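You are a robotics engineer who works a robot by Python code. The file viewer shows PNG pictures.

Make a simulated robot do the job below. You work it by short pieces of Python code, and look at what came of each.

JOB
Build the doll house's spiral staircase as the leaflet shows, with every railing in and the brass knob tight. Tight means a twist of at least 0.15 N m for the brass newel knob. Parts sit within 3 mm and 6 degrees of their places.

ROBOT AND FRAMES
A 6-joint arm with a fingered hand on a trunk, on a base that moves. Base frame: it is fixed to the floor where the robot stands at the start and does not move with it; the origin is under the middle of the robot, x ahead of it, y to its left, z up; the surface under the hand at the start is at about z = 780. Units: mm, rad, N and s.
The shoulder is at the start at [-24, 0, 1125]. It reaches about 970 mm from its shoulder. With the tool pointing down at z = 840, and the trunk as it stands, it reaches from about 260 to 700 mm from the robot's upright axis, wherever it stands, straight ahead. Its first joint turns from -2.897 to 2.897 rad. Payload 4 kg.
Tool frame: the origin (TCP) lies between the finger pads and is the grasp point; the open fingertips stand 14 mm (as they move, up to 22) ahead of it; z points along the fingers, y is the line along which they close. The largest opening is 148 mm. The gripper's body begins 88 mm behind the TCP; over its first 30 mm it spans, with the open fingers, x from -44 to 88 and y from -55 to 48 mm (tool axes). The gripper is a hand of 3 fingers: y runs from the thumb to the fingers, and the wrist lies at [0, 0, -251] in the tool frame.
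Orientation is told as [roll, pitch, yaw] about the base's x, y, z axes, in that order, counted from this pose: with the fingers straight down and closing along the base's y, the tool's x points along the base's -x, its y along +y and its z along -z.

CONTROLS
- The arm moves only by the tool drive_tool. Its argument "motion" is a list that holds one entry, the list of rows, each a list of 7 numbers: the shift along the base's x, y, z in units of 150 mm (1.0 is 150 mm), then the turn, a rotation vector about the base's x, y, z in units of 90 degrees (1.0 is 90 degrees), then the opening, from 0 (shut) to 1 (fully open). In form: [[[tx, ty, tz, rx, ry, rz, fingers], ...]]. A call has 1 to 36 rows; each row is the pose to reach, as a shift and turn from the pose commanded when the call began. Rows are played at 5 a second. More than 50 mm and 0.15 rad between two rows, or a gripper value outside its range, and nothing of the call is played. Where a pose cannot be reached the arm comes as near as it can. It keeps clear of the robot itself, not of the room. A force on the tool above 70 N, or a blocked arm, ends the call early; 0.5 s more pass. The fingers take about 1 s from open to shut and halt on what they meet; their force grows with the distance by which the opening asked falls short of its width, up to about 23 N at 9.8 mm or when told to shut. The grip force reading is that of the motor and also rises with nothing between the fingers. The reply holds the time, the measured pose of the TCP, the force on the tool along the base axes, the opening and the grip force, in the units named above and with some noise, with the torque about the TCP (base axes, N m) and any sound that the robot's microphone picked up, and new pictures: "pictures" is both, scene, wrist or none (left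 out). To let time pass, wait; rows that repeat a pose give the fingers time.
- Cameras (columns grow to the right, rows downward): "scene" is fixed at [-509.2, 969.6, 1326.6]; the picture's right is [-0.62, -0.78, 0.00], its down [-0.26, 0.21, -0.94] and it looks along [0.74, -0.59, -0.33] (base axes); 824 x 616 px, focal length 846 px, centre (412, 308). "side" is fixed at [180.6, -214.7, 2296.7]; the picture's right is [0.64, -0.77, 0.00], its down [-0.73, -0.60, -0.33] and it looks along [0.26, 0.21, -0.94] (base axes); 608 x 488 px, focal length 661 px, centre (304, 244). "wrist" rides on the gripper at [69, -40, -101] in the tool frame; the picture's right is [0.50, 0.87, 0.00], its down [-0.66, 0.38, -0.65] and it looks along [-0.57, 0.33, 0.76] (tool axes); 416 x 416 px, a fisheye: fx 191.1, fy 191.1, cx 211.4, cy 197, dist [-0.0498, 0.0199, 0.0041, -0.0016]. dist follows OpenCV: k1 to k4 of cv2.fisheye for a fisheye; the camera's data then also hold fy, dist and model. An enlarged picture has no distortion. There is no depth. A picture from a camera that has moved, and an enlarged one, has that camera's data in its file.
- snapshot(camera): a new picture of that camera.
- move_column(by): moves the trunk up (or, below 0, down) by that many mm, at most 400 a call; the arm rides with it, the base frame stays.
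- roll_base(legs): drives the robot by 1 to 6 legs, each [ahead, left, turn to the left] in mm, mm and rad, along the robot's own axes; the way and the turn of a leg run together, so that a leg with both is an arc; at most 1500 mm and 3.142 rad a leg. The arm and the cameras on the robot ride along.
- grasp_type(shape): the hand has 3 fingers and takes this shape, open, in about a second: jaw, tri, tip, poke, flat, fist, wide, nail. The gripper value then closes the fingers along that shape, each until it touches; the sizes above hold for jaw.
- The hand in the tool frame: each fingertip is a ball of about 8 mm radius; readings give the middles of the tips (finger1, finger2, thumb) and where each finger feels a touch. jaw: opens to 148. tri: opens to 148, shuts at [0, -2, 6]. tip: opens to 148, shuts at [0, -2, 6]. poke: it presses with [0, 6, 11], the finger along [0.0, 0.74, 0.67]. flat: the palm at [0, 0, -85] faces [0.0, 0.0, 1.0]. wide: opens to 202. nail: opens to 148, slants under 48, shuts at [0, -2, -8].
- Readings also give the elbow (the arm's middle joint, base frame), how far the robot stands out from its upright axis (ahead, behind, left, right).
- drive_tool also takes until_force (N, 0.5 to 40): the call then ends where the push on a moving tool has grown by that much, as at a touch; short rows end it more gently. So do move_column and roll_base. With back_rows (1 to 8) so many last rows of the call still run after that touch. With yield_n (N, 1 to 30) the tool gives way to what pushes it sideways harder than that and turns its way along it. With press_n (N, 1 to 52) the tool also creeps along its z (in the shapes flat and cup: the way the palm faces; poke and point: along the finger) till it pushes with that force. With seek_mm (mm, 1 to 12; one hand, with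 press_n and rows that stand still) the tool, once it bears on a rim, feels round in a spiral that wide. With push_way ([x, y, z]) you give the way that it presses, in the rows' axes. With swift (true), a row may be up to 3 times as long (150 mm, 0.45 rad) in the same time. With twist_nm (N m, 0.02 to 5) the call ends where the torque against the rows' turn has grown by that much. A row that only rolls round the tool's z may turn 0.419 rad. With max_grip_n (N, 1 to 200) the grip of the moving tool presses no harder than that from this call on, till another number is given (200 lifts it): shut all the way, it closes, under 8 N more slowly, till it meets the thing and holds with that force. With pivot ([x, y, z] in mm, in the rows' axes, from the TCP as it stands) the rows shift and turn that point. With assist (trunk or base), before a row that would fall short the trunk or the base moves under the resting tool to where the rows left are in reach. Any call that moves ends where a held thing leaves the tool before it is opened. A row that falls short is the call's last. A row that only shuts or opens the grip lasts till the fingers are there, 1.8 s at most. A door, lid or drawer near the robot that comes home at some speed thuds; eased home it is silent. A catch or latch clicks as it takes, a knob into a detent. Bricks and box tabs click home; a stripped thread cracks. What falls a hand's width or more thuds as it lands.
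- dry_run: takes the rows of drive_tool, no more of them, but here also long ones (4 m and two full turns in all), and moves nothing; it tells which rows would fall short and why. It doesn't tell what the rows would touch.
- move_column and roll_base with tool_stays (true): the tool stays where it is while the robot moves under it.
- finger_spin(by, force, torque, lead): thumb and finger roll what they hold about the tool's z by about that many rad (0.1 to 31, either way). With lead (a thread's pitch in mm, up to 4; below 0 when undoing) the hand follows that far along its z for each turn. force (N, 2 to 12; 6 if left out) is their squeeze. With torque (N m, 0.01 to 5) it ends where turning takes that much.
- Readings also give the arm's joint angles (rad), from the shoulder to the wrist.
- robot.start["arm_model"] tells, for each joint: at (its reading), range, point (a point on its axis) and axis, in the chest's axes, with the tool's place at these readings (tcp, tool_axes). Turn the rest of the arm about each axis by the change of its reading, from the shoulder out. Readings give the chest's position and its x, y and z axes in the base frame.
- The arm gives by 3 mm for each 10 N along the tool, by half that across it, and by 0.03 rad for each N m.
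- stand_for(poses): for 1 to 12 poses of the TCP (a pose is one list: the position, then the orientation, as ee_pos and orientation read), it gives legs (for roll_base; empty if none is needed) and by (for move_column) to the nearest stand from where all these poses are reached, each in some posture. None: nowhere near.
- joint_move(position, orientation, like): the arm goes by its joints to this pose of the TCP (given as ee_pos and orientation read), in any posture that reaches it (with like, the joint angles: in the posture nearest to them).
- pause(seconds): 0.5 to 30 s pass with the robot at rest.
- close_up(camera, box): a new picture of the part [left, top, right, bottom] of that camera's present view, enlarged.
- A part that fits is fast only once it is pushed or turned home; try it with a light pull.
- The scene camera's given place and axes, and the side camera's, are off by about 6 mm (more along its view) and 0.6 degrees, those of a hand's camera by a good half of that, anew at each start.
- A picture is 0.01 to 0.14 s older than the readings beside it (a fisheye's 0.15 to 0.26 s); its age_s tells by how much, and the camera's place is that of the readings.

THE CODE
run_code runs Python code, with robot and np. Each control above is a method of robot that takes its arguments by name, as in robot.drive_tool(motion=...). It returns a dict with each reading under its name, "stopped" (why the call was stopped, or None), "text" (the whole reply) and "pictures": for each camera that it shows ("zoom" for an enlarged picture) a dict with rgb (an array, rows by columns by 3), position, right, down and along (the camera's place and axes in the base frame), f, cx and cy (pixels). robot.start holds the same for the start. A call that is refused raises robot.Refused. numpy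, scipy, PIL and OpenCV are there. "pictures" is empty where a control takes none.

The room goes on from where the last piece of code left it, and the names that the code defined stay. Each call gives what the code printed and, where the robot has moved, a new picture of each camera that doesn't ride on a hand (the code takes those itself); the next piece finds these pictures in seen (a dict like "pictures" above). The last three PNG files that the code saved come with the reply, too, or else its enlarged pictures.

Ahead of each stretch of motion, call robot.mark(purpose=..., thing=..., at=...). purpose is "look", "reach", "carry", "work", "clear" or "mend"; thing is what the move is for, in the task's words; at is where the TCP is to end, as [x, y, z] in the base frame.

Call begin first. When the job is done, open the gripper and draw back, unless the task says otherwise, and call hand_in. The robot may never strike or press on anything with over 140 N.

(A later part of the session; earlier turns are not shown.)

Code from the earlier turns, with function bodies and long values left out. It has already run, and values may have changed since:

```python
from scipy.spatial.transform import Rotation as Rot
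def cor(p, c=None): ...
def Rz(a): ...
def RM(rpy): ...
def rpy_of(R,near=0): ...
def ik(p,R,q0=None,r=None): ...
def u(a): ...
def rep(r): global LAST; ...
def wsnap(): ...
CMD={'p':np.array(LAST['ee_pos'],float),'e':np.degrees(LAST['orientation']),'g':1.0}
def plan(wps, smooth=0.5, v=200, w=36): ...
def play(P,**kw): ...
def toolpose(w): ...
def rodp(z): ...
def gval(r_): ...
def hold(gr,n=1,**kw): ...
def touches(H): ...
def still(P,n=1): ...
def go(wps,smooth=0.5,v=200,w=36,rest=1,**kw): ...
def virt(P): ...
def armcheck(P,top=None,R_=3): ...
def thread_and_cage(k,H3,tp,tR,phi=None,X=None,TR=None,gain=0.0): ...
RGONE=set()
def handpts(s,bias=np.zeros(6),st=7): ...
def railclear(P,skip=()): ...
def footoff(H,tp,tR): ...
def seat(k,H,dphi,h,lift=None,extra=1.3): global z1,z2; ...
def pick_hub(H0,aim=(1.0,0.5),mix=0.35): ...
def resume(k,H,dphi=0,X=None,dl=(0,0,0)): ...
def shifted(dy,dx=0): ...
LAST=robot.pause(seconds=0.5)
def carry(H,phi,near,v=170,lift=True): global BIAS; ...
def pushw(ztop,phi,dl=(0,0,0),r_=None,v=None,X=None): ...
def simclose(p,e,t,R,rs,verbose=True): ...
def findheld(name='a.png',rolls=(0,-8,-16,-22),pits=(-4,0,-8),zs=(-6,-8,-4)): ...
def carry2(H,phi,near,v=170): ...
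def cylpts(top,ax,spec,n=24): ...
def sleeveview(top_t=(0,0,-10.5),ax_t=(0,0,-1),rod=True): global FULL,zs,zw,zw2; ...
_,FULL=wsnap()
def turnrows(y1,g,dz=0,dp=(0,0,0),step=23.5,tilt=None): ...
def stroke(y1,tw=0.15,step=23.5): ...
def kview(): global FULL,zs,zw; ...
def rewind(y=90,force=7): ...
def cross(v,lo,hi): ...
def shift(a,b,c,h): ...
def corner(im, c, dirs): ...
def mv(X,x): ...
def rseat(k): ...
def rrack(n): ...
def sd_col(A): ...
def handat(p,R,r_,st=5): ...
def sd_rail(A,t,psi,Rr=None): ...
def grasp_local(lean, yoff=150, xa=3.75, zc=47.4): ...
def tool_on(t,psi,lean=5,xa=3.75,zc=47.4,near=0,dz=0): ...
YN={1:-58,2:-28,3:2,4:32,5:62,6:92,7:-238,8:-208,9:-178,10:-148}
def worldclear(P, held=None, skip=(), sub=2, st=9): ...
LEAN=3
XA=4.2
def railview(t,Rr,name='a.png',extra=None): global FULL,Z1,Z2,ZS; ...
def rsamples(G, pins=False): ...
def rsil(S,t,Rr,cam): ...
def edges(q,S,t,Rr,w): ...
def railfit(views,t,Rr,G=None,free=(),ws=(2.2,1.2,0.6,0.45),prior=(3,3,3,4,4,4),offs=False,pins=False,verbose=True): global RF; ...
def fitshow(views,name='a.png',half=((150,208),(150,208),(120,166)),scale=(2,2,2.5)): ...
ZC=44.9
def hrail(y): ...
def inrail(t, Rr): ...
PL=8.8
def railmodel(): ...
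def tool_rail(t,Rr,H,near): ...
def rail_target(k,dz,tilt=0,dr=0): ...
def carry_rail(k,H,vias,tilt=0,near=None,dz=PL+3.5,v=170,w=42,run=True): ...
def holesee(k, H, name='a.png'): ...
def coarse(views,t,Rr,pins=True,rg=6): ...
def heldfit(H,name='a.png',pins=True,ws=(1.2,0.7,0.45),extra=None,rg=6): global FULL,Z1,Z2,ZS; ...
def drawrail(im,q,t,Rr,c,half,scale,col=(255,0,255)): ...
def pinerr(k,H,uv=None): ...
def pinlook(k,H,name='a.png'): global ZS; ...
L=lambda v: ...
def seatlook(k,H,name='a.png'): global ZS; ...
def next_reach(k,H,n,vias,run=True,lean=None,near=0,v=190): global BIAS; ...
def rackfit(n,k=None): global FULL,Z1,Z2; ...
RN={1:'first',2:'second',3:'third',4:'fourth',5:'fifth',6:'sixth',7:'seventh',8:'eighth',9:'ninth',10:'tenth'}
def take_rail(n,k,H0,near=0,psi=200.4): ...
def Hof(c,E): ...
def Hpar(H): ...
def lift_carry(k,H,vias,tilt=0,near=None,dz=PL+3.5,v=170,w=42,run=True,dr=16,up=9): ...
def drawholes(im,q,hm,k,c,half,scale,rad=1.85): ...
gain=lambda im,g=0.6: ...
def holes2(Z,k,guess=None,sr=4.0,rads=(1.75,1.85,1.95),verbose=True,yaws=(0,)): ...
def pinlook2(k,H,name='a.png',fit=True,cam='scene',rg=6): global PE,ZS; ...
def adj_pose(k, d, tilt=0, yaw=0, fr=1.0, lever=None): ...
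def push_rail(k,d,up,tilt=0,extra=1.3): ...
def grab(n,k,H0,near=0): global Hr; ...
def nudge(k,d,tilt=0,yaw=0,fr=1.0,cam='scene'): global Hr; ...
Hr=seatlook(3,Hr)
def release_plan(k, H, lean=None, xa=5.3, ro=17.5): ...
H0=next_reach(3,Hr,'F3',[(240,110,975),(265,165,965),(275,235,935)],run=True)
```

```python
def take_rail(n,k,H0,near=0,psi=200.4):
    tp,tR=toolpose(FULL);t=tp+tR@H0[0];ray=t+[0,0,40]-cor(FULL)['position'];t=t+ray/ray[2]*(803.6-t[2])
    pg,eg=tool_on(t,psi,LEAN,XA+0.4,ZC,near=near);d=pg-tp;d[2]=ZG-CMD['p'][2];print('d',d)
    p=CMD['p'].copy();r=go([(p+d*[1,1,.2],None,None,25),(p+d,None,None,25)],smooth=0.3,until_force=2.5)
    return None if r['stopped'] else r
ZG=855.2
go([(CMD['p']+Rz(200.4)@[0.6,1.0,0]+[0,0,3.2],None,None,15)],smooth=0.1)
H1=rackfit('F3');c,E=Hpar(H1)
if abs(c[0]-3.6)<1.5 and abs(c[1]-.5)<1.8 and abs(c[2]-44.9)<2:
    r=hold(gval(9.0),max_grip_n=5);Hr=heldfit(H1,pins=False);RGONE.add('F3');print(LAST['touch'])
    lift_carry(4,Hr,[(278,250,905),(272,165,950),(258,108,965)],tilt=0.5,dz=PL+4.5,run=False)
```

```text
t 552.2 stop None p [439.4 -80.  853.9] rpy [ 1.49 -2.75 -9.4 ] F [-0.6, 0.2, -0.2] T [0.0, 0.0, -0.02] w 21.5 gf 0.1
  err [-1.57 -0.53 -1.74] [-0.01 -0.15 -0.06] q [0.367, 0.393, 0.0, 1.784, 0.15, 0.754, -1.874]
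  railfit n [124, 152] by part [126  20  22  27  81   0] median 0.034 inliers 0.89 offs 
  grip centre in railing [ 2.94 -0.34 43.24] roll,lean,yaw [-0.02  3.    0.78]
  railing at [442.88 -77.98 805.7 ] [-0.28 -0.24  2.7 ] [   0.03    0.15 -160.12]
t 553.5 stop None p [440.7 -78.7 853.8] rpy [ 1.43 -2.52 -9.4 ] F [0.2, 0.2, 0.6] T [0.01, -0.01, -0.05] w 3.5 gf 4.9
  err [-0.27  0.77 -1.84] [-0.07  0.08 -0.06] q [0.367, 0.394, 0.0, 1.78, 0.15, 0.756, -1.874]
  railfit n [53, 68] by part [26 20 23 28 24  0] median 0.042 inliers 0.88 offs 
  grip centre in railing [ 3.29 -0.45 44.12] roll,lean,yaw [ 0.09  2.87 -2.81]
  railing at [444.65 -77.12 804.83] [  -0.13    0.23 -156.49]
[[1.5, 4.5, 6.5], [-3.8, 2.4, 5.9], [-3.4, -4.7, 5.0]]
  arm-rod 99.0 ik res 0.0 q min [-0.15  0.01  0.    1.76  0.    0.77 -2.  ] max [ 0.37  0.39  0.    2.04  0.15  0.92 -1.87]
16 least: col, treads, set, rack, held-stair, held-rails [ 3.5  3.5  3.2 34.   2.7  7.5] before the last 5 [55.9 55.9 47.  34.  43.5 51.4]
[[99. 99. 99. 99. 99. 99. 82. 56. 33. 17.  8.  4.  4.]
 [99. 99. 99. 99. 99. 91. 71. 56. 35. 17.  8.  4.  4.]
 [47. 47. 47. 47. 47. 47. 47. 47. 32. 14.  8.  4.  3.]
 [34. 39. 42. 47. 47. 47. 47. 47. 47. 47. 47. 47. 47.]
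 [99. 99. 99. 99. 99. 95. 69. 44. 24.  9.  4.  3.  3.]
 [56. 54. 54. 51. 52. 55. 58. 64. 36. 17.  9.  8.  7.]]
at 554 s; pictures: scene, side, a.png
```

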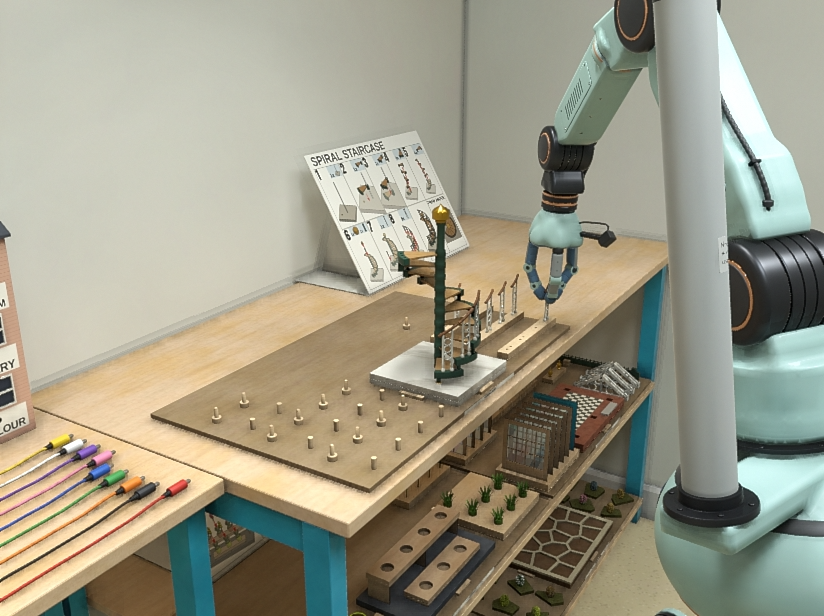

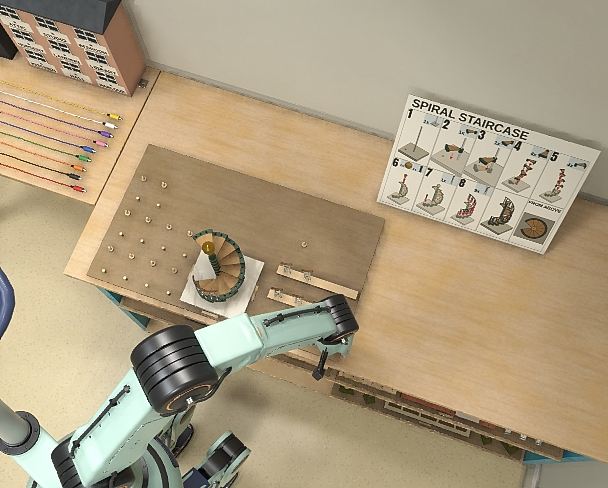

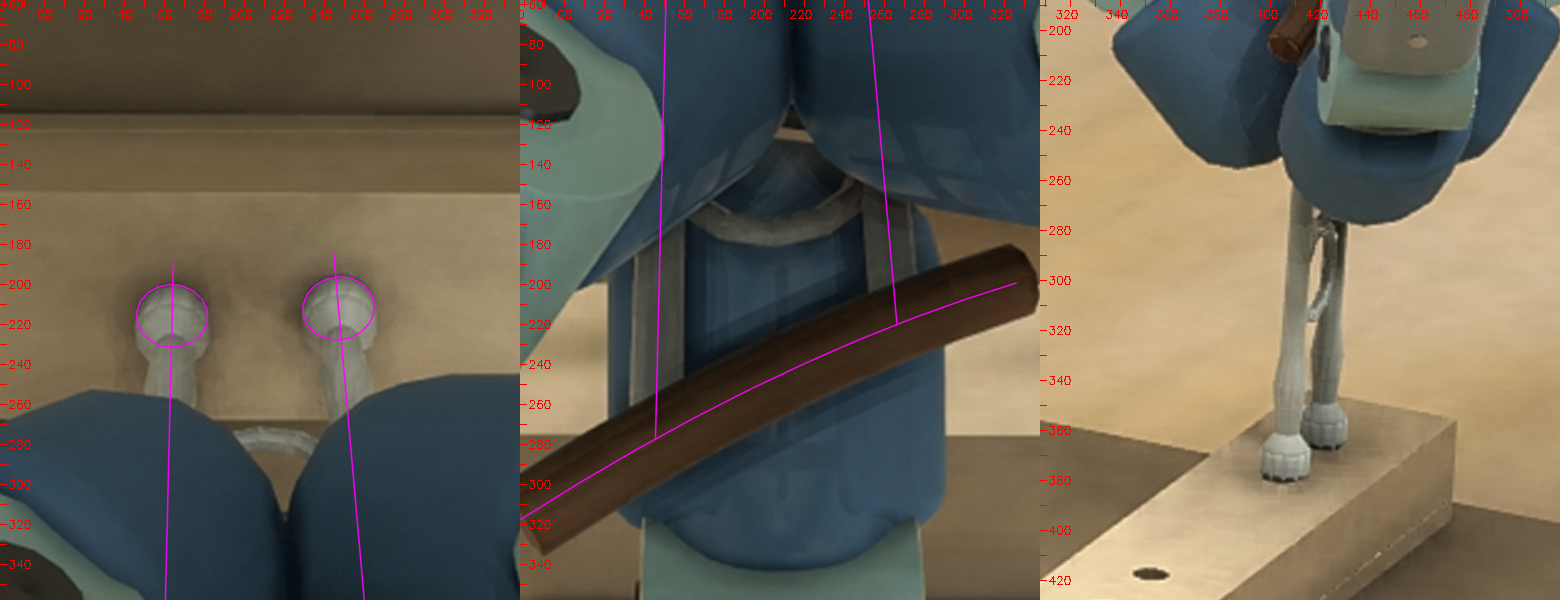

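```python
def lift_carry(k,H,vias,tilt=0,near=None,dz=PL+4.5,v=170,w=42,run=True,dr=16,up=9,le=2.9,dy=0.6):
    near=YN[k] if near is None else near
    c_,E_=Hpar(H);He=Hof([3.2,(c_[1]+1.5)/2,c_[2]-0.4],[E_[0]+0.4,le,E_[2]/2])
    P0=plan([(CMD['p']+[0,0,7],None,None,25),(CMD['p']+[0,0,17],None,None,60)],0.01);c=virt(P0)
    p1,e1=tool_rail(*rail_target(k,dz,tilt),He,near);p2,e2=tool_rail(*rail_target(k,dz+up,tilt,dr),He,near);p1=p1+dy*u(rseat(k)[1]+90);p2=p2+(dy+1.5)*u(rseat(k)[1]+90)
    e=CMD['e'].copy();pts=[CMD['p'],CMD['p']+[0,0,12]]+[rodp(z)+R_*u(a) for a,R_,z in vias]+[p2];L=np.cumsum([0]+[np.linalg.norm(b-a) for a,b in zip(pts[:-1],pts[1:])])
    wps=[(pt,e+(e2-e)*np.clip((l-L[1])/(L[-1]-L[1])*1.04,0,1),None) for pt,l in zip(pts[1:],L[1:])]+[(p1+[0,0,3],e1,None,55),(p1,e1,None,25)]
    P=plan(wps,0.45,v=v,w=w);cl=worldclear(P,He);CMD.update(c);P=np.r_[P0,P];o,Q=armcheck(P)
    print(len(P),'least: col, treads, set, rack, held-stair, held-rails',cl.min(0).round(1),'before the last 5',cl[:-5].min(0).round(1))
    if run and cl[:-5].min()>6 and cl.min()>1 and o[:,1].max()<1 and np.abs(Q[:,6]).max()<2.97 and o[:,0].min()>15:
        robot.mark(purpose='carry',thing=RN[k]+' railing',at=p1.tolist());r=play(still(P));return He if not r['stopped'] else None
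    print(cl.T.round(0));return None
He=lift_carry(4,Hr,[(278,250,905),(272,165,950),(258,108,965)],tilt=0.5)
if He is not None: Hr=pinlook2(4,He)
```

```text
arm-rod 100.0 ik res 0.0 q min [-0.14  0.    0.    1.76  0.02  0.77 -2.04] max [ 0.37  0.39  0.    2.05  0.15  0.9  -1.87]
16 least: col, treads, set, rack, held-stair, held-rails [ 4.2  4.2  3.7 34.   2.1  8. ] before the last 5 [57.9 56.2 47.  34.  44.2 52.5]
t 557.1 stop None p [364.4 154.5 940.4] rpy [ 1.43 -3.21 30.48] F [0.7, -0.6, 0.9] T [-0.02, -0.02, 0.0] w 4.8 gf 5.0
  err [-2.03  0.79 -1.15] [ 0.15 -0.02 -0.13] q [-0.138, 0.033, 0.0, 2.047, 0.028, 0.833, -1.988]
  railfit n [47, 41] by part [15 16 14 25 10  8] median 0.055 inliers 0.81 offs 
  grip centre in railing [ 2.77 -1.17 42.96] roll,lean,yaw [ 0.78  4.08 -4.08]
  railing at [368.   155.44 892.07] [  -0.57   -0.4  -115.38]
  holes [(37.9, 1.75, 0), (37.5, 1.85, 0), (37.2, 1.95, 0)] seen points [29 34] off (out,along) [1.2 1. ]
  TIP-HOLE (out,along,up) [0.53 0.57 3.4 ] with depth bias [-0.4   0.56  1.75] railing roll,tilt,yaw [-0.57 -0.4   2.55] ray [-0.49 -0.   -0.87]
at 557 s; pictures: scene, side, a.png
```

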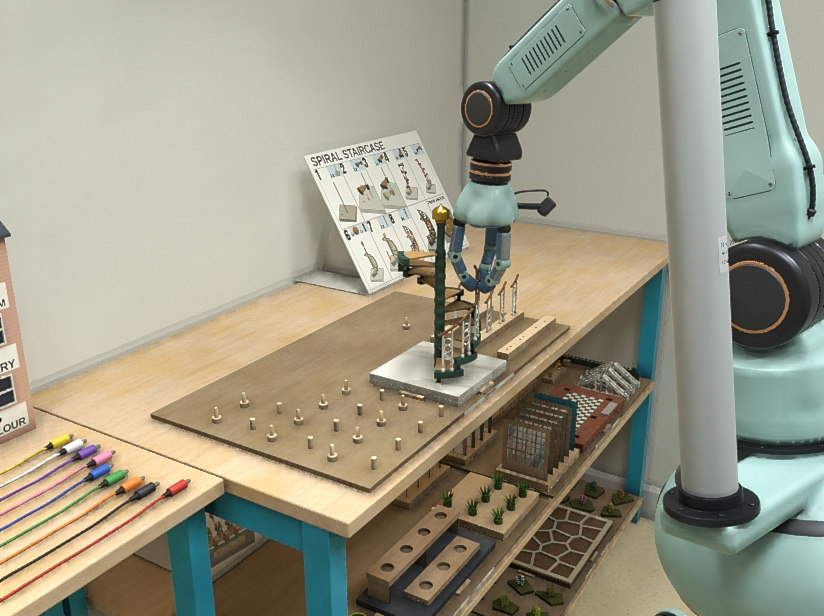

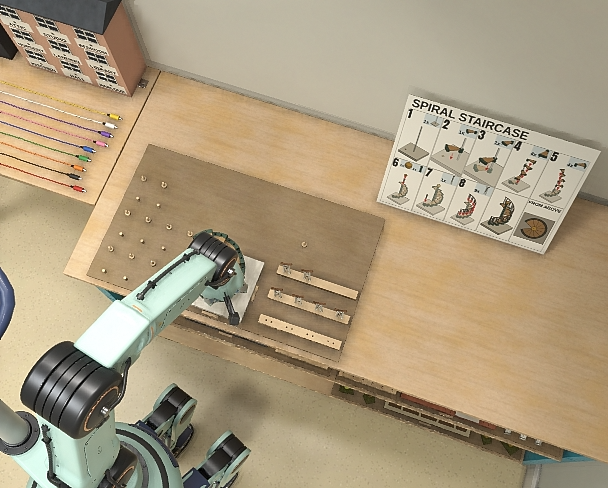

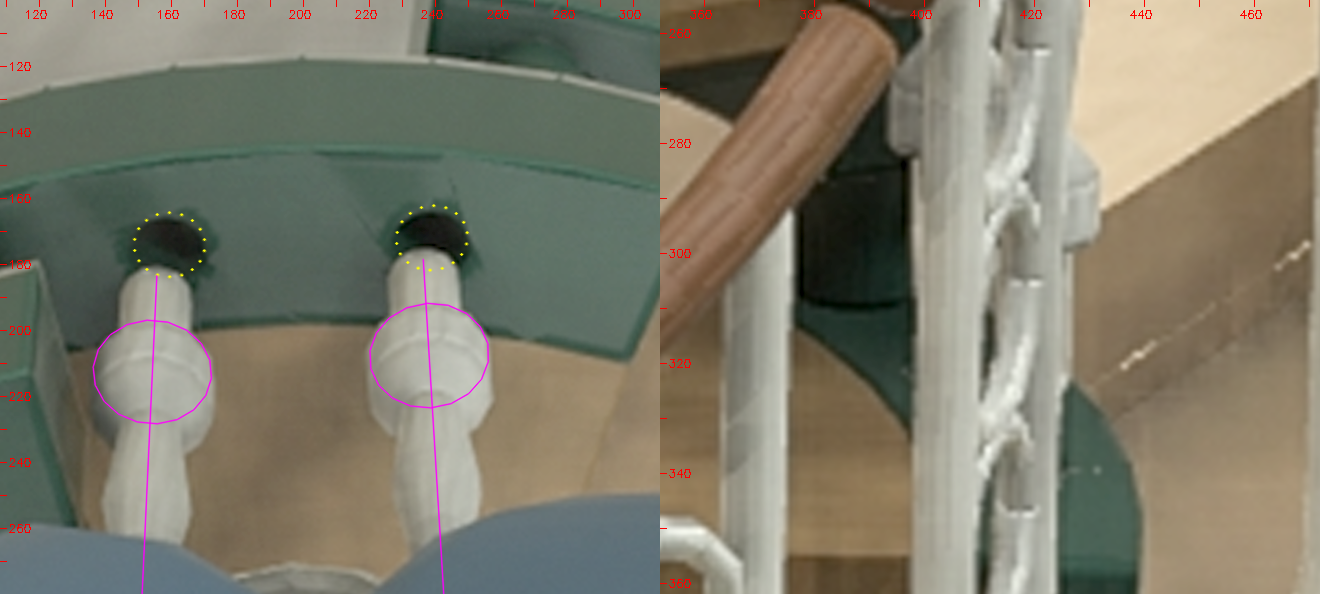

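```python
def push_rail(k,d,up,tilt=0,extra=1.6,fr=1.0,tilt2=None):
    p1,e1=adj_pose(k,[d[0],d[1],-max(up-1.0,0.2)],tilt,0,fr);p2,e2=adj_pose(k,[d[0],d[1],-(up+PL+extra)],tilt if tilt2 is None else tilt2,0,fr)
    P=plan([(p1,e1,None,8),(p2,e2,None,10)],0.2,w=8);print(worldclear(P,Hr).min(0).round(1))
    robot.mark(purpose='work',thing=RN[k]+' railing',at=p2.tolist())
    return play(still(P),until_force=3)
r=push_rail(4,[0.3,-0.4],1.3,tilt=-0.2,fr=0.8);Hr=seatlook(4,Hr)
next_reach(4,Hr,'M0',[(268,108,985),(288,125,965)],run=False)
```

```text
[ 4.3  4.3  1.  47.  -4.8  4.1]
t 559.1 stop None p [364.1 155.2 929. ] rpy [ 1.32 -3.38 28.59] F [1.0, -0.5, 0.0] T [0.03, 0.02, -0.02] w 4.8 gf 5.1
  err [-1.29  1.43 -0.83] [ 0.32  0.19 -0.  ] q [-0.141, 0.044, 0.0, 2.07, 0.021, 0.792, -1.946]
  railfit n [50, 36] by part [12 20 24 21  9  0] median 0.053 inliers 0.94 offs 
  grip centre in railing [ 2.55 -1.18 42.65] roll,lean,yaw [ 0.72  2.93 -4.1 ]
  railing at [367.22 157.54 881.08] [  -0.12    0.68 -117.27]
  from seat [ 0.18 -0.02  1.21] [-0.12  0.68  0.66] touch [True, True, True]
  arm-rod 93.0 ik res 0.0 q min [-0.13 -0.05  0.    1.83  0.03  0.76 -2.17] max [ 0.03  0.26  0.    2.09  0.17  0.92 -1.45]
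release [[2.2, 2.4, 2.9, 3.3, 4.4, 4.7, 5.2], [2.2, 2.4, 2.9, 3.3, 4.4, 8.9, 12.3], [0.3, 2.9, 4.1, 3.1, 2.6, 5.7, 10.1]] 
way 10 [ 9.8 18.7 14.3 13.8] [50.1 28.7 34.5 13.8]
[[10. 17. 30. 50. 61. 65. 70. 74. 74. 74.]
 [19. 29. 45. 59. 57. 47. 39. 34. 31. 29.]
 [14. 15. 22. 38. 42. 44. 36. 35. 35. 36.]
 [47. 47. 47. 47. 47. 47. 41. 25. 16. 14.]]
at 559 s; pictures: scene, side, a.png
```

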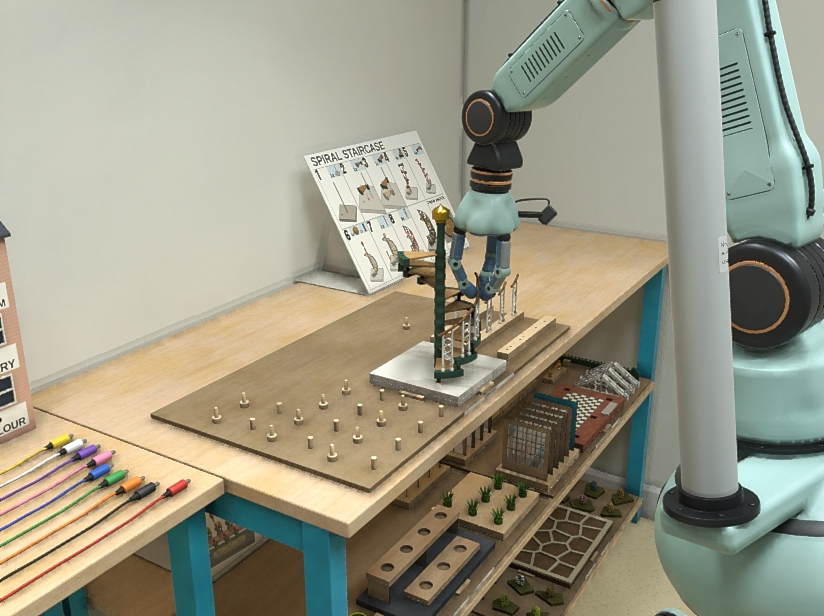

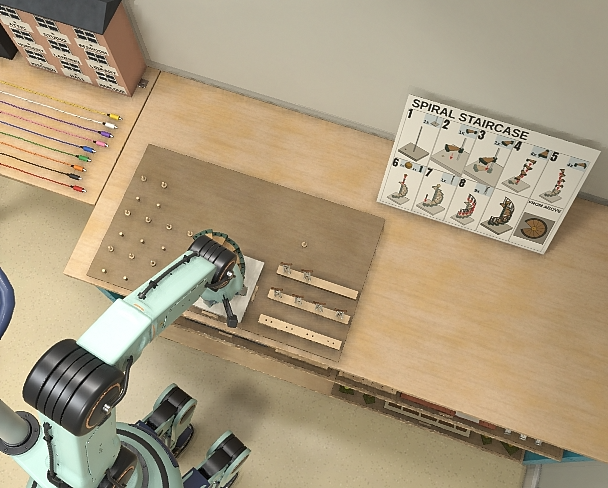

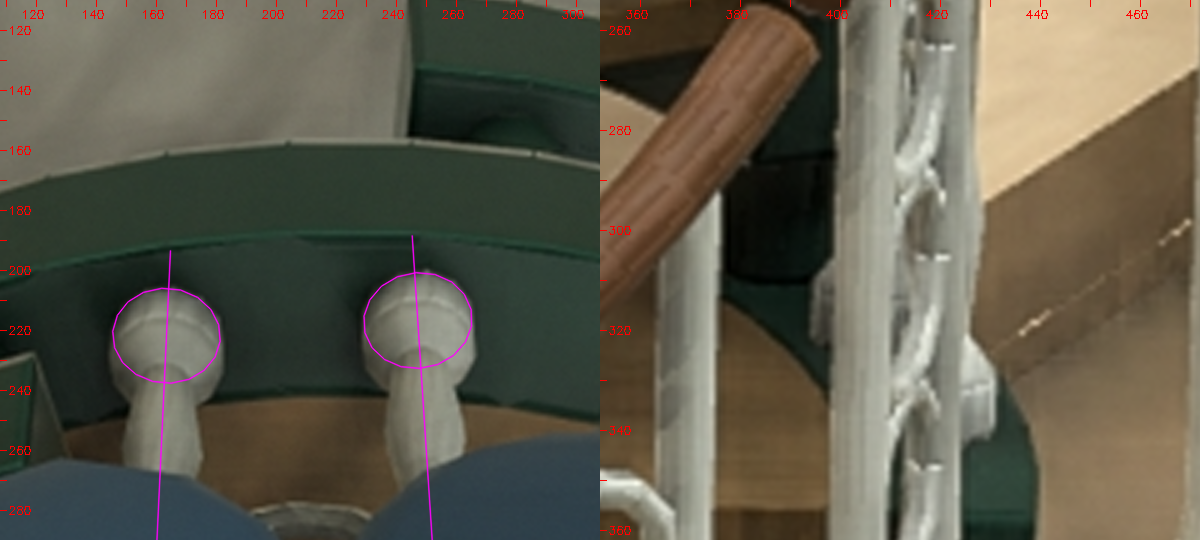

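```python
print(robot.start['arm_model']['joints'][-1] if 'joints' in robot.start['arm_model'] else robot.start['arm_model'])
def q6(p,e,sh,q0):
    q,res=ik(p-np.array([sh[0],sh[1],0]),RM(e),np.array(q0));return q,res
for sh in [(0,0),(0,-60),(0,-90),(0,-110),(0,-130),(0,-150),(30,-110)]:
    row=[]
    for k,q0 in ((5,-2.5),(6,-2.9),(7,2.7),(8,2.2)):
        for le,dz,dr in ((4,0,0),(7,0,0),(12,0,0),(12,42,20)):
            t,psi=rseat(k);p,e=tool_on(t+dr*u(psi),psi,le,3.2,44,near=YN[k],dz=dz);q,res=q6(p,e,sh,[0,0.1,0,1.9,0,0.9,q0]);row.append(q[6] if res<0.5 else np.nan)
    print(sh,np.round(row,2).reshape(4,4).tolist())
```

```text
{'at': [-0.28623, -0.01117, 0.0, 2.1595, -0.04904, 0.86656, -1.25507], 'range': [[-2.86234, 2.86234], [-1.46608, 2.05949], [0.0, 0.0], [0.03491, 2.56563], [-2.86234, 2.86234], [-2.00713, 2.00713], [-3.00197, 3.00197]], 'point': [[30.0, 0.0, -167.5], [30.0, 0.0, 0.0], [28.8, -0.4, 112.3], [62.4, 9.6, 374.8], [171.2, 41.6, 346.3], [360.1, 97.2, 218.0], [369.4, 97.2, 148.6]], 'axis': [[0.0, 0.0, -1.0], [-0.2824, 0.9593, 0.0], [0.0, 0.0, 0.0], [-0.2824, 0.9593, 0.0], [0.8038, 0.2366, -0.5459], [-0.3077, 0.9506, -0.0411], [0.1323, 0.0, -0.9912]], 'slides': [False, False, False, False, False, False, False], 'tcp': [393.3, 97.2, -30.5], 'tool_axes': [[-0.9912, 0.0001, -0.1323], [0.0001, 1.0, 0.0], [0.1323, 0.0, -0.9912]]}
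(0, 0) [[-2.59, -2.67, -2.8, -2.81], [-3.08, -3.14, -3.22, -3.23], [2.75, 2.72, 2.68, 2.67], [2.32, 2.31, 2.3, 2.29]]
(0, -60) [[-2.43, -2.51, -2.64, -2.66], [-2.94, -3.0, -3.08, -3.1], [2.88, 2.85, 2.8, 2.79], [2.44, 2.42, 2.41, 2.4]]
(0, -90) [[-2.35, -2.43, -2.56, -2.58], [-2.87, -2.93, -3.02, -3.03], [2.94, 2.9, 2.86, 2.85], [2.49, 2.48, 2.46, 2.45]]
(0, -110) [[-2.31, -2.38, -2.5, -2.52], [-2.83, -2.89, -2.98, -2.99], [2.98, 2.94, 2.89, 2.88], [2.53, 2.51, 2.49, 2.48]]
(0, -130) [[-2.26, -2.33, -2.45, -2.47], [-2.79, -2.84, -2.93, -2.95], [3.01, 2.98, 2.93, 2.92], [2.56, 2.54, 2.52, 2.52]]
(0, -150) [[-2.21, -2.28, -2.4, -2.42], [-2.75, -2.8, -2.89, -2.91], [3.05, 3.02, 2.97, 2.96], [2.59, 2.58, 2.55, 2.55]]
(30, -110) [[-2.28, -2.35, -2.49, -2.51], [-2.81, -2.87, -2.96, -2.98], [3.0, 2.96, 2.91, 2.9], [2.56, 2.54, 2.51, 2.51]]
at 559 s; pictures: none, as the robot has not moved
```

```python
H0=next_reach(4,Hr,'M0',[(268,108,985),(288,125,965)],run=True)
```

```text
arm-rod 93.0 ik res 0.0 q min [-0.13 -0.05  0.    1.83  0.03  0.76 -2.17] max [ 0.03  0.26  0.    2.09  0.17  0.92 -1.45]
release [[2.2, 2.4, 2.9, 3.3, 4.4, 4.7, 5.2], [2.2, 2.4, 2.9, 3.3, 4.4, 8.9, 12.3], [0.3, 2.9, 4.1, 3.1, 2.6, 5.7, 10.1]] 
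way 10 [ 9.8 18.7 14.3 13.8] [50.1 28.7 34.5 13.8]
t 560.8 stop None p [363.1 150.5 971.8] rpy [ 4.58 -8.14 31.86] F [0.0, 0.2, -1.3] T [-0.01, 0.01, -0.01] w 20.4 gf 0.1
  err [-1.81  0.67 -0.02] [ 0.06 -0.35  0.09] q [-0.072, -0.044, 0.0, 2.053, 0.162, 0.864, -2.162]
t 563.1 stop None p [444.3  82.7 894.7] rpy [ 1.6  -2.58 -9.22] F [-1.1, 0.3, -0.3] T [0.0, -0.01, 0.0] w 20.6 gf 0.0
  err [-0.91 -0.58  0.11] [0.1  0.02 0.11] q [0.026, 0.262, 0.0, 1.848, 0.037, 0.794, -1.463]
  railfit n [211, 212] by part [163  40  47  64 109   0] median 0.039 inliers 0.97 offs 
  grip centre in railing [ 4.26 -0.25 87.15] roll,lean,yaw [-0.14  2.84  0.76]
  railing at [447.95  85.2  802.09] [-1.42  0.35 -0.91] [   0.1     0.24 -159.78]
at 563 s; pictures: scene, side, a.png
```

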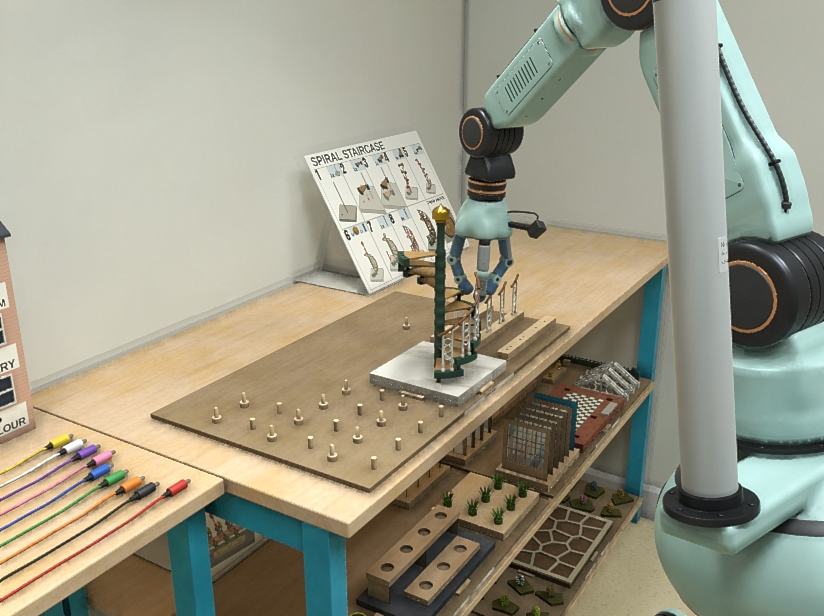

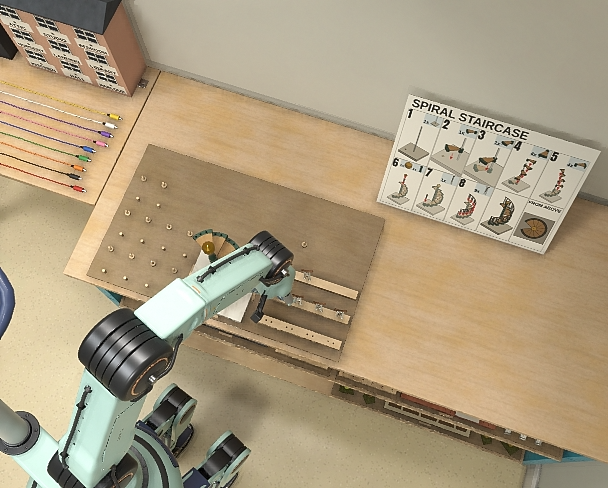

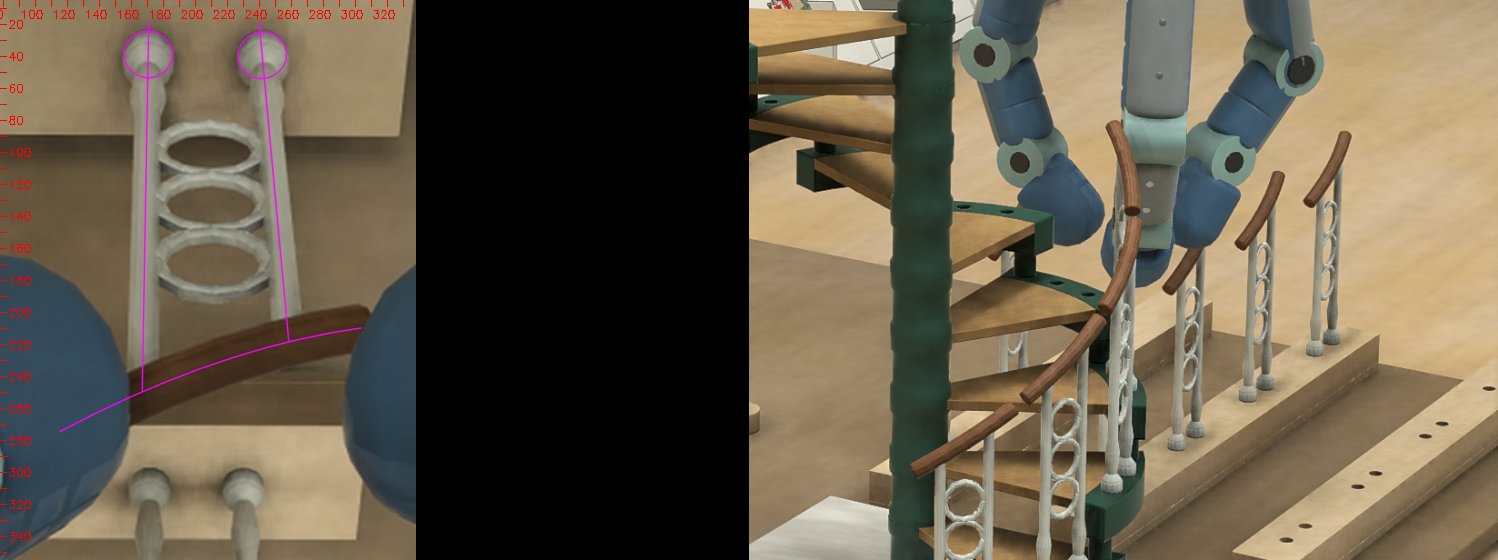

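```python
def descent_ok(n):
    P=plan([(np.r_[CMD['p'][:2],ZG],None,None,25)],0.2);c=worldclear(P,skip=(n,)).min(0);print('descent clear',c.round(1));return c.min()>4
if descent_ok('M0'):
    ok=grab('M0',5,H0)
    if ok: lift_carry(5,Hr,[(291,130,945),(282,105,980)],tilt=1.5,run=False)
```

```text
descent clear [74.5 20.9 37.  12. ]
d [ -0.64  -0.73 -39.39]
t 565.6 stop None p [443.2  82.7 852.6] rpy [ 1.6  -2.58 -9.22] F [0.7, 0.0, 0.7] T [0.03, 0.02, 0.03] w 20.6 gf 0.0
  err [-1.37  0.15 -2.6 ] [0.1  0.02 0.11] q [0.026, 0.326, 0.0, 1.883, 0.042, 0.696, -1.468]
  railfit n [145, 145] by part [127  20  23  22  98   0] median 0.04 inliers 0.92 offs 
  grip centre in railing [ 5.47 -0.34 45.4 ] roll,lean,yaw [-0.18  3.01  0.95]
  railing at [448.33  85.19 802.81] [-1.04  0.34 -0.19] [   0.14    0.05 -160.08]
off
at 566 s; pictures: scene, side, a.png
```

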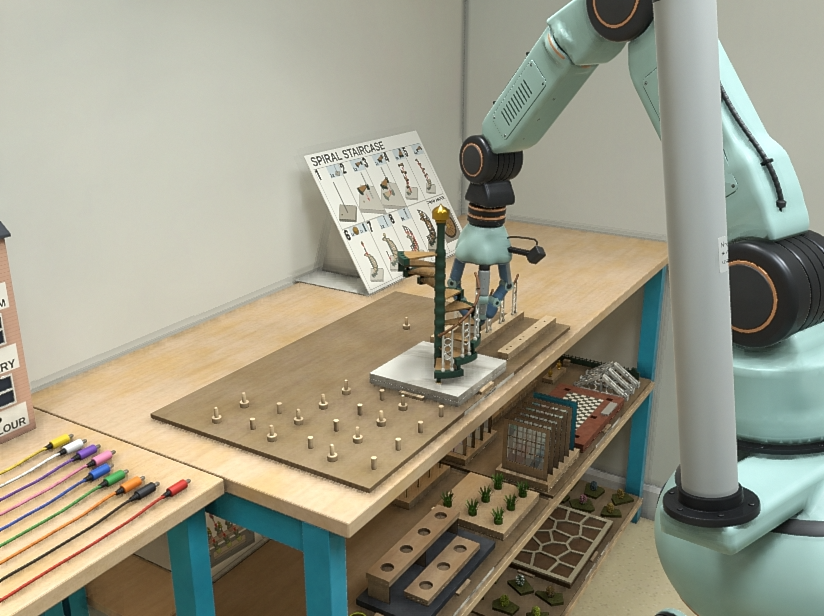

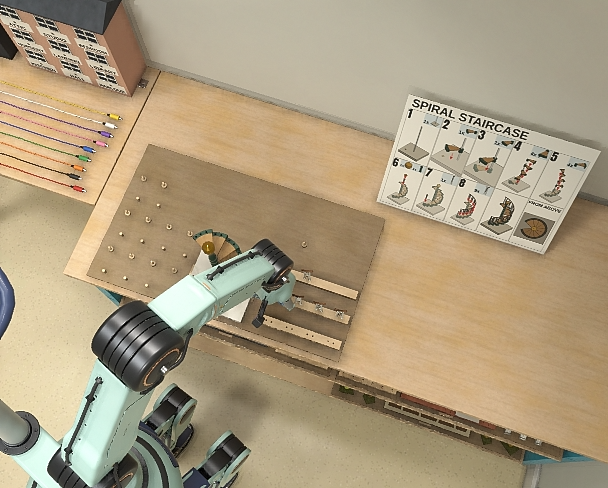

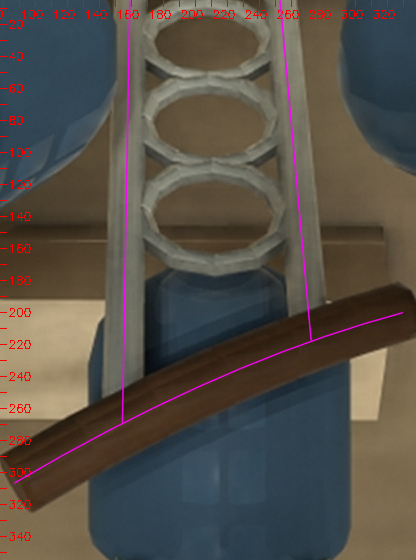

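```python
def close_on(n,H1):
    global Hr
    c,E=Hpar(H1);d=np.array([3.7,0.7,44.8])-c;d=np.where(np.abs(d)>0.9,d*0.8,0);p=CMD['p']+Rz(200.4)@d;print('ease',d)
    P=np.array([np.r_[p,CMD['e'],gval(14.5)],np.r_[p,CMD['e'],gval(9.0)]]) if np.any(d) else np.array([np.r_[p,CMD['e'],gval(9.0)]])
    r=play(P,max_grip_n=5);Hr=heldfit(Hof(c+d*[1.2,1.2,1],E),pins=False);RGONE.add(n);print(LAST['touch']);return all(x is not None for x in LAST['touch'])
def grab(n,k,H0,near=0):
    if not descent_ok(n) or take_rail(n,k,H0,near) is None: return False
    H1=rackfit(n);c,E=Hpar(H1)
    if abs(c[0]-3.9)>2.8 or abs(c[1])>2.8 or abs(c[2]-44.9)>3.5: print('off');return False
    return close_on(n,H1)
H1=rackfit('M0');ok=close_on('M0',H1)
if ok: lift_carry(5,Hr,[(291,130,945),(282,105,980)],tilt=1.5,run=False)
```

```text
railfit n [144, 144] by part [127  20  21  22  98   0] median 0.044 inliers 0.9 offs 
  grip centre in railing [ 5.46 -0.36 45.39] roll,lean,yaw [-0.17  3.01  0.81]
  railing at [448.32  85.19 802.82] [-1.05  0.34 -0.18] [   0.14    0.06 -159.93]
ease [-1.41  0.85  0.  ]
t 567.1 stop None p [445.6  83.9 853.8] rpy [ 1.6  -2.58 -9.22] F [0.3, -0.5, 0.1] T [-0.02, 0.02, -0.04] w 2.8 gf 5.4
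  err [-0.58  1.65 -1.4 ] [0.1  0.02 0.11] q [0.026, 0.33, 0.0, 1.874, 0.042, 0.7, -1.47]
  railfit n [49, 44] by part [12 20 23 21 17  0] median 0.041 inliers 0.91 offs 
  grip centre in railing [ 3.53  0.65 44.9 ] roll,lean,yaw [-0.28  2.88  2.69]
  railing at [449.02  84.22 803.43] [   0.19    0.21 -161.76]
[None, [-3.8, 2.4, 4.9], None]
at 567 s; pictures: scene, side, a.png
```

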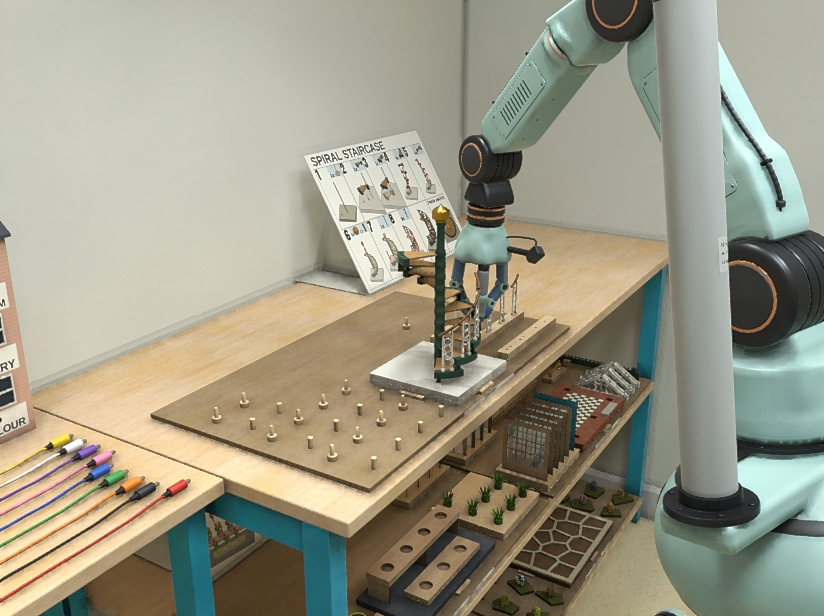

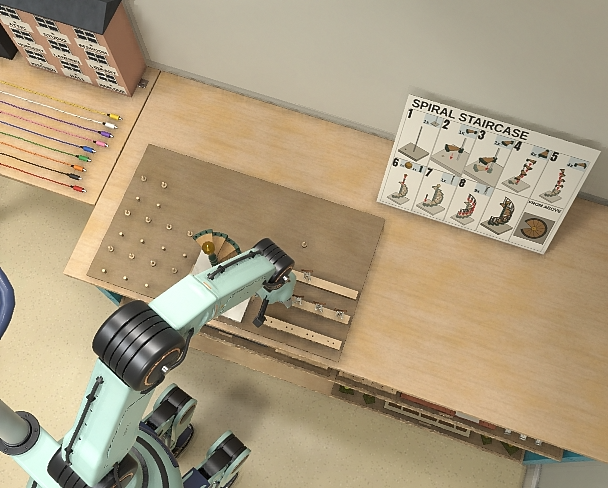

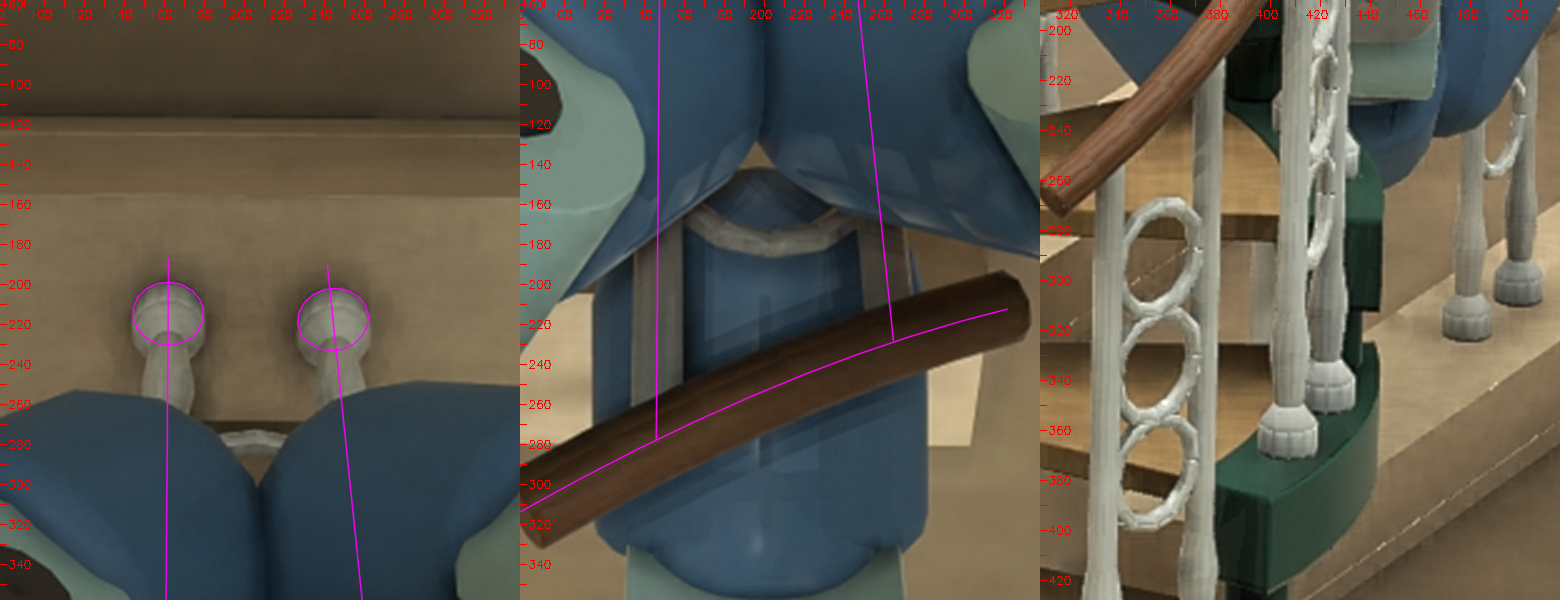

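```python
for i in range(3):
    r,_=wsnap();print(r.get('touch'),r.get('fingertips'),r.get('grip_width'),r.get('gripper_force'),r.get('force'))
print(LAST['fingertips'])
```

```text
None None None None None
None None None None None
None None None None None
[[6.4, 3.0, 5.5], [-8.7, 5.2, 5.0], [-0.1, -9.0, 5.4]]
at 567 s; pictures: none, as the robot has not moved
```

```python
r=robot.pause(seconds=0.5);rep(r);print(r['touch'],r['fingertips']);Hr=heldfit(Hr,None,pins=False)
lift_carry(5,Hr,[(291,130,945),(282,105,980)],tilt=1.5,run=False)
```

```text
t 567.6 stop None p [445.6  83.9 853.8] rpy [ 1.6  -2.58 -9.22] F [0.3, 1.0, 0.7] T [0.0, 0.02, -0.03] w 1.7 gf 5.1
[None, [-4.1, 2.2, 6.5], None] [[6.4, 3.0, 5.5], [-9.1, 5.0, 5.8], [-0.5, -8.4, 5.9]]
  railfit n [49, 41] by part [11 20 24 22 13  0] median 0.039 inliers 1.0 offs 
  grip centre in railing [ 2.92  0.69 43.99] roll,lean,yaw [0.54 2.1  2.24]
  railing at [448.75  84.89 804.4 ] [  -0.65    0.96 -161.28]
  arm-rod 85.0 ik res 0.0 q min [-0.09  0.08  0.    1.81  0.04  0.71 -2.64] max [ 0.03  0.32  0.    1.9   0.08  0.99 -1.46]
17 least: col, treads, set, rack, held-stair, held-rails [ 6.9 11.9  4.6 18.2  2.2  8.3] before the last 5 [45.5 29.2 40.5 18.2 32.  27.7]
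[[79. 79. 78. 74. 72. 68. 62. 57. 46. 31. 19. 11.  7.  7.]
 [29. 31. 39. 47. 51. 53. 52. 53. 51. 41. 27. 17. 13. 12.]
 [47. 46. 45. 46. 47. 47. 47. 47. 40. 26. 14.  9.  5.  5.]
 [18. 24. 35. 47. 47. 47. 47. 47. 47. 47. 47. 47. 47. 47.]
 [59. 58. 56. 55. 56. 53. 46. 40. 32. 21.  9.  3.  2.  2.]
 [28. 28. 29. 32. 37. 48. 61. 56. 44. 30. 17. 10.  8.  8.]]
at 568 s; pictures: scene, side, 1642_zoom.png, 1643_zoom.png
```

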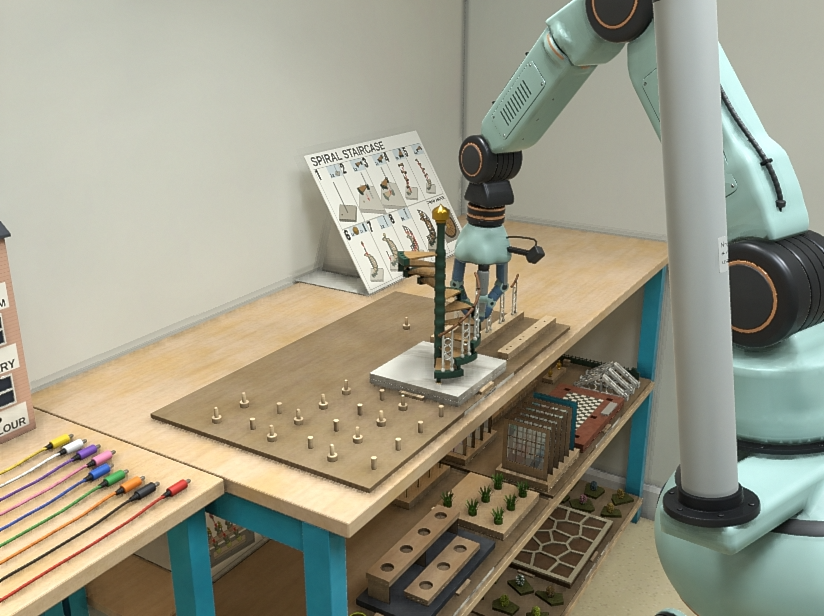

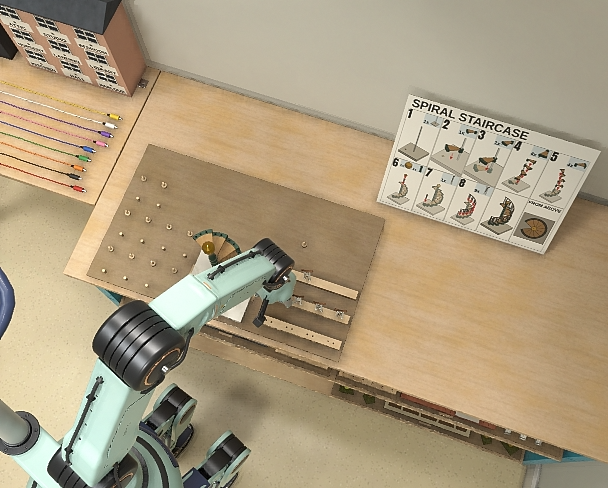

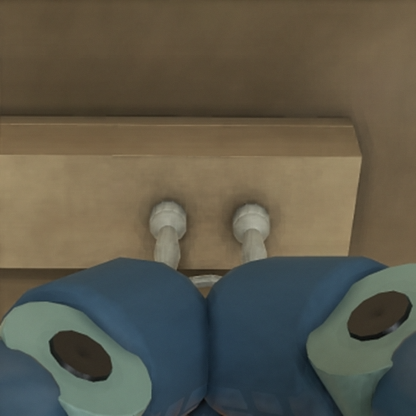

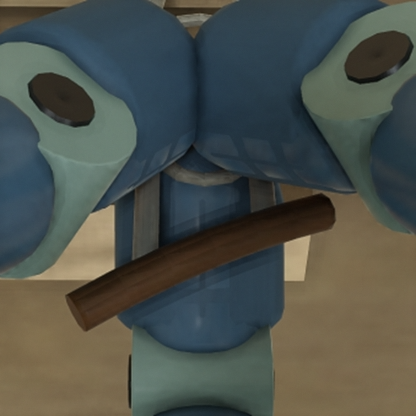

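```python
r=hold(CMD['g'],n=2,max_grip_n=7.5);print(r['touch'],r['fingertips']);Hr=heldfit(Hr,pins=False)
```

```text
t 568.1 stop None p [445.6  83.9 853.8] rpy [ 1.6  -2.58 -9.22] F [-0.4, 0.5, 0.1] T [0.0, 0.06, 0.0] w 2.6 gf 7.7
  err [-0.58  1.65 -1.4 ] [0.1  0.02 0.11] q [0.026, 0.33, 0.0, 1.874, 0.042, 0.7, -1.47]
[None, [-3.8, 3.1, 5.5], None] [[6.4, 3.0, 5.5], [-9.1, 5.0, 5.8], [0.7, -8.2, 5.4]]
  railfit n [48, 36] by part [ 9 20 23 18 14  0] median 0.043 inliers 0.98 offs 
  grip centre in railing [ 2.8   0.76 43.88] roll,lean,yaw [0.51 2.01 2.15]
  railing at [448.7   84.92 804.53] [  -0.62    1.06 -161.19]
at 568 s; pictures: scene, side, a.png
```

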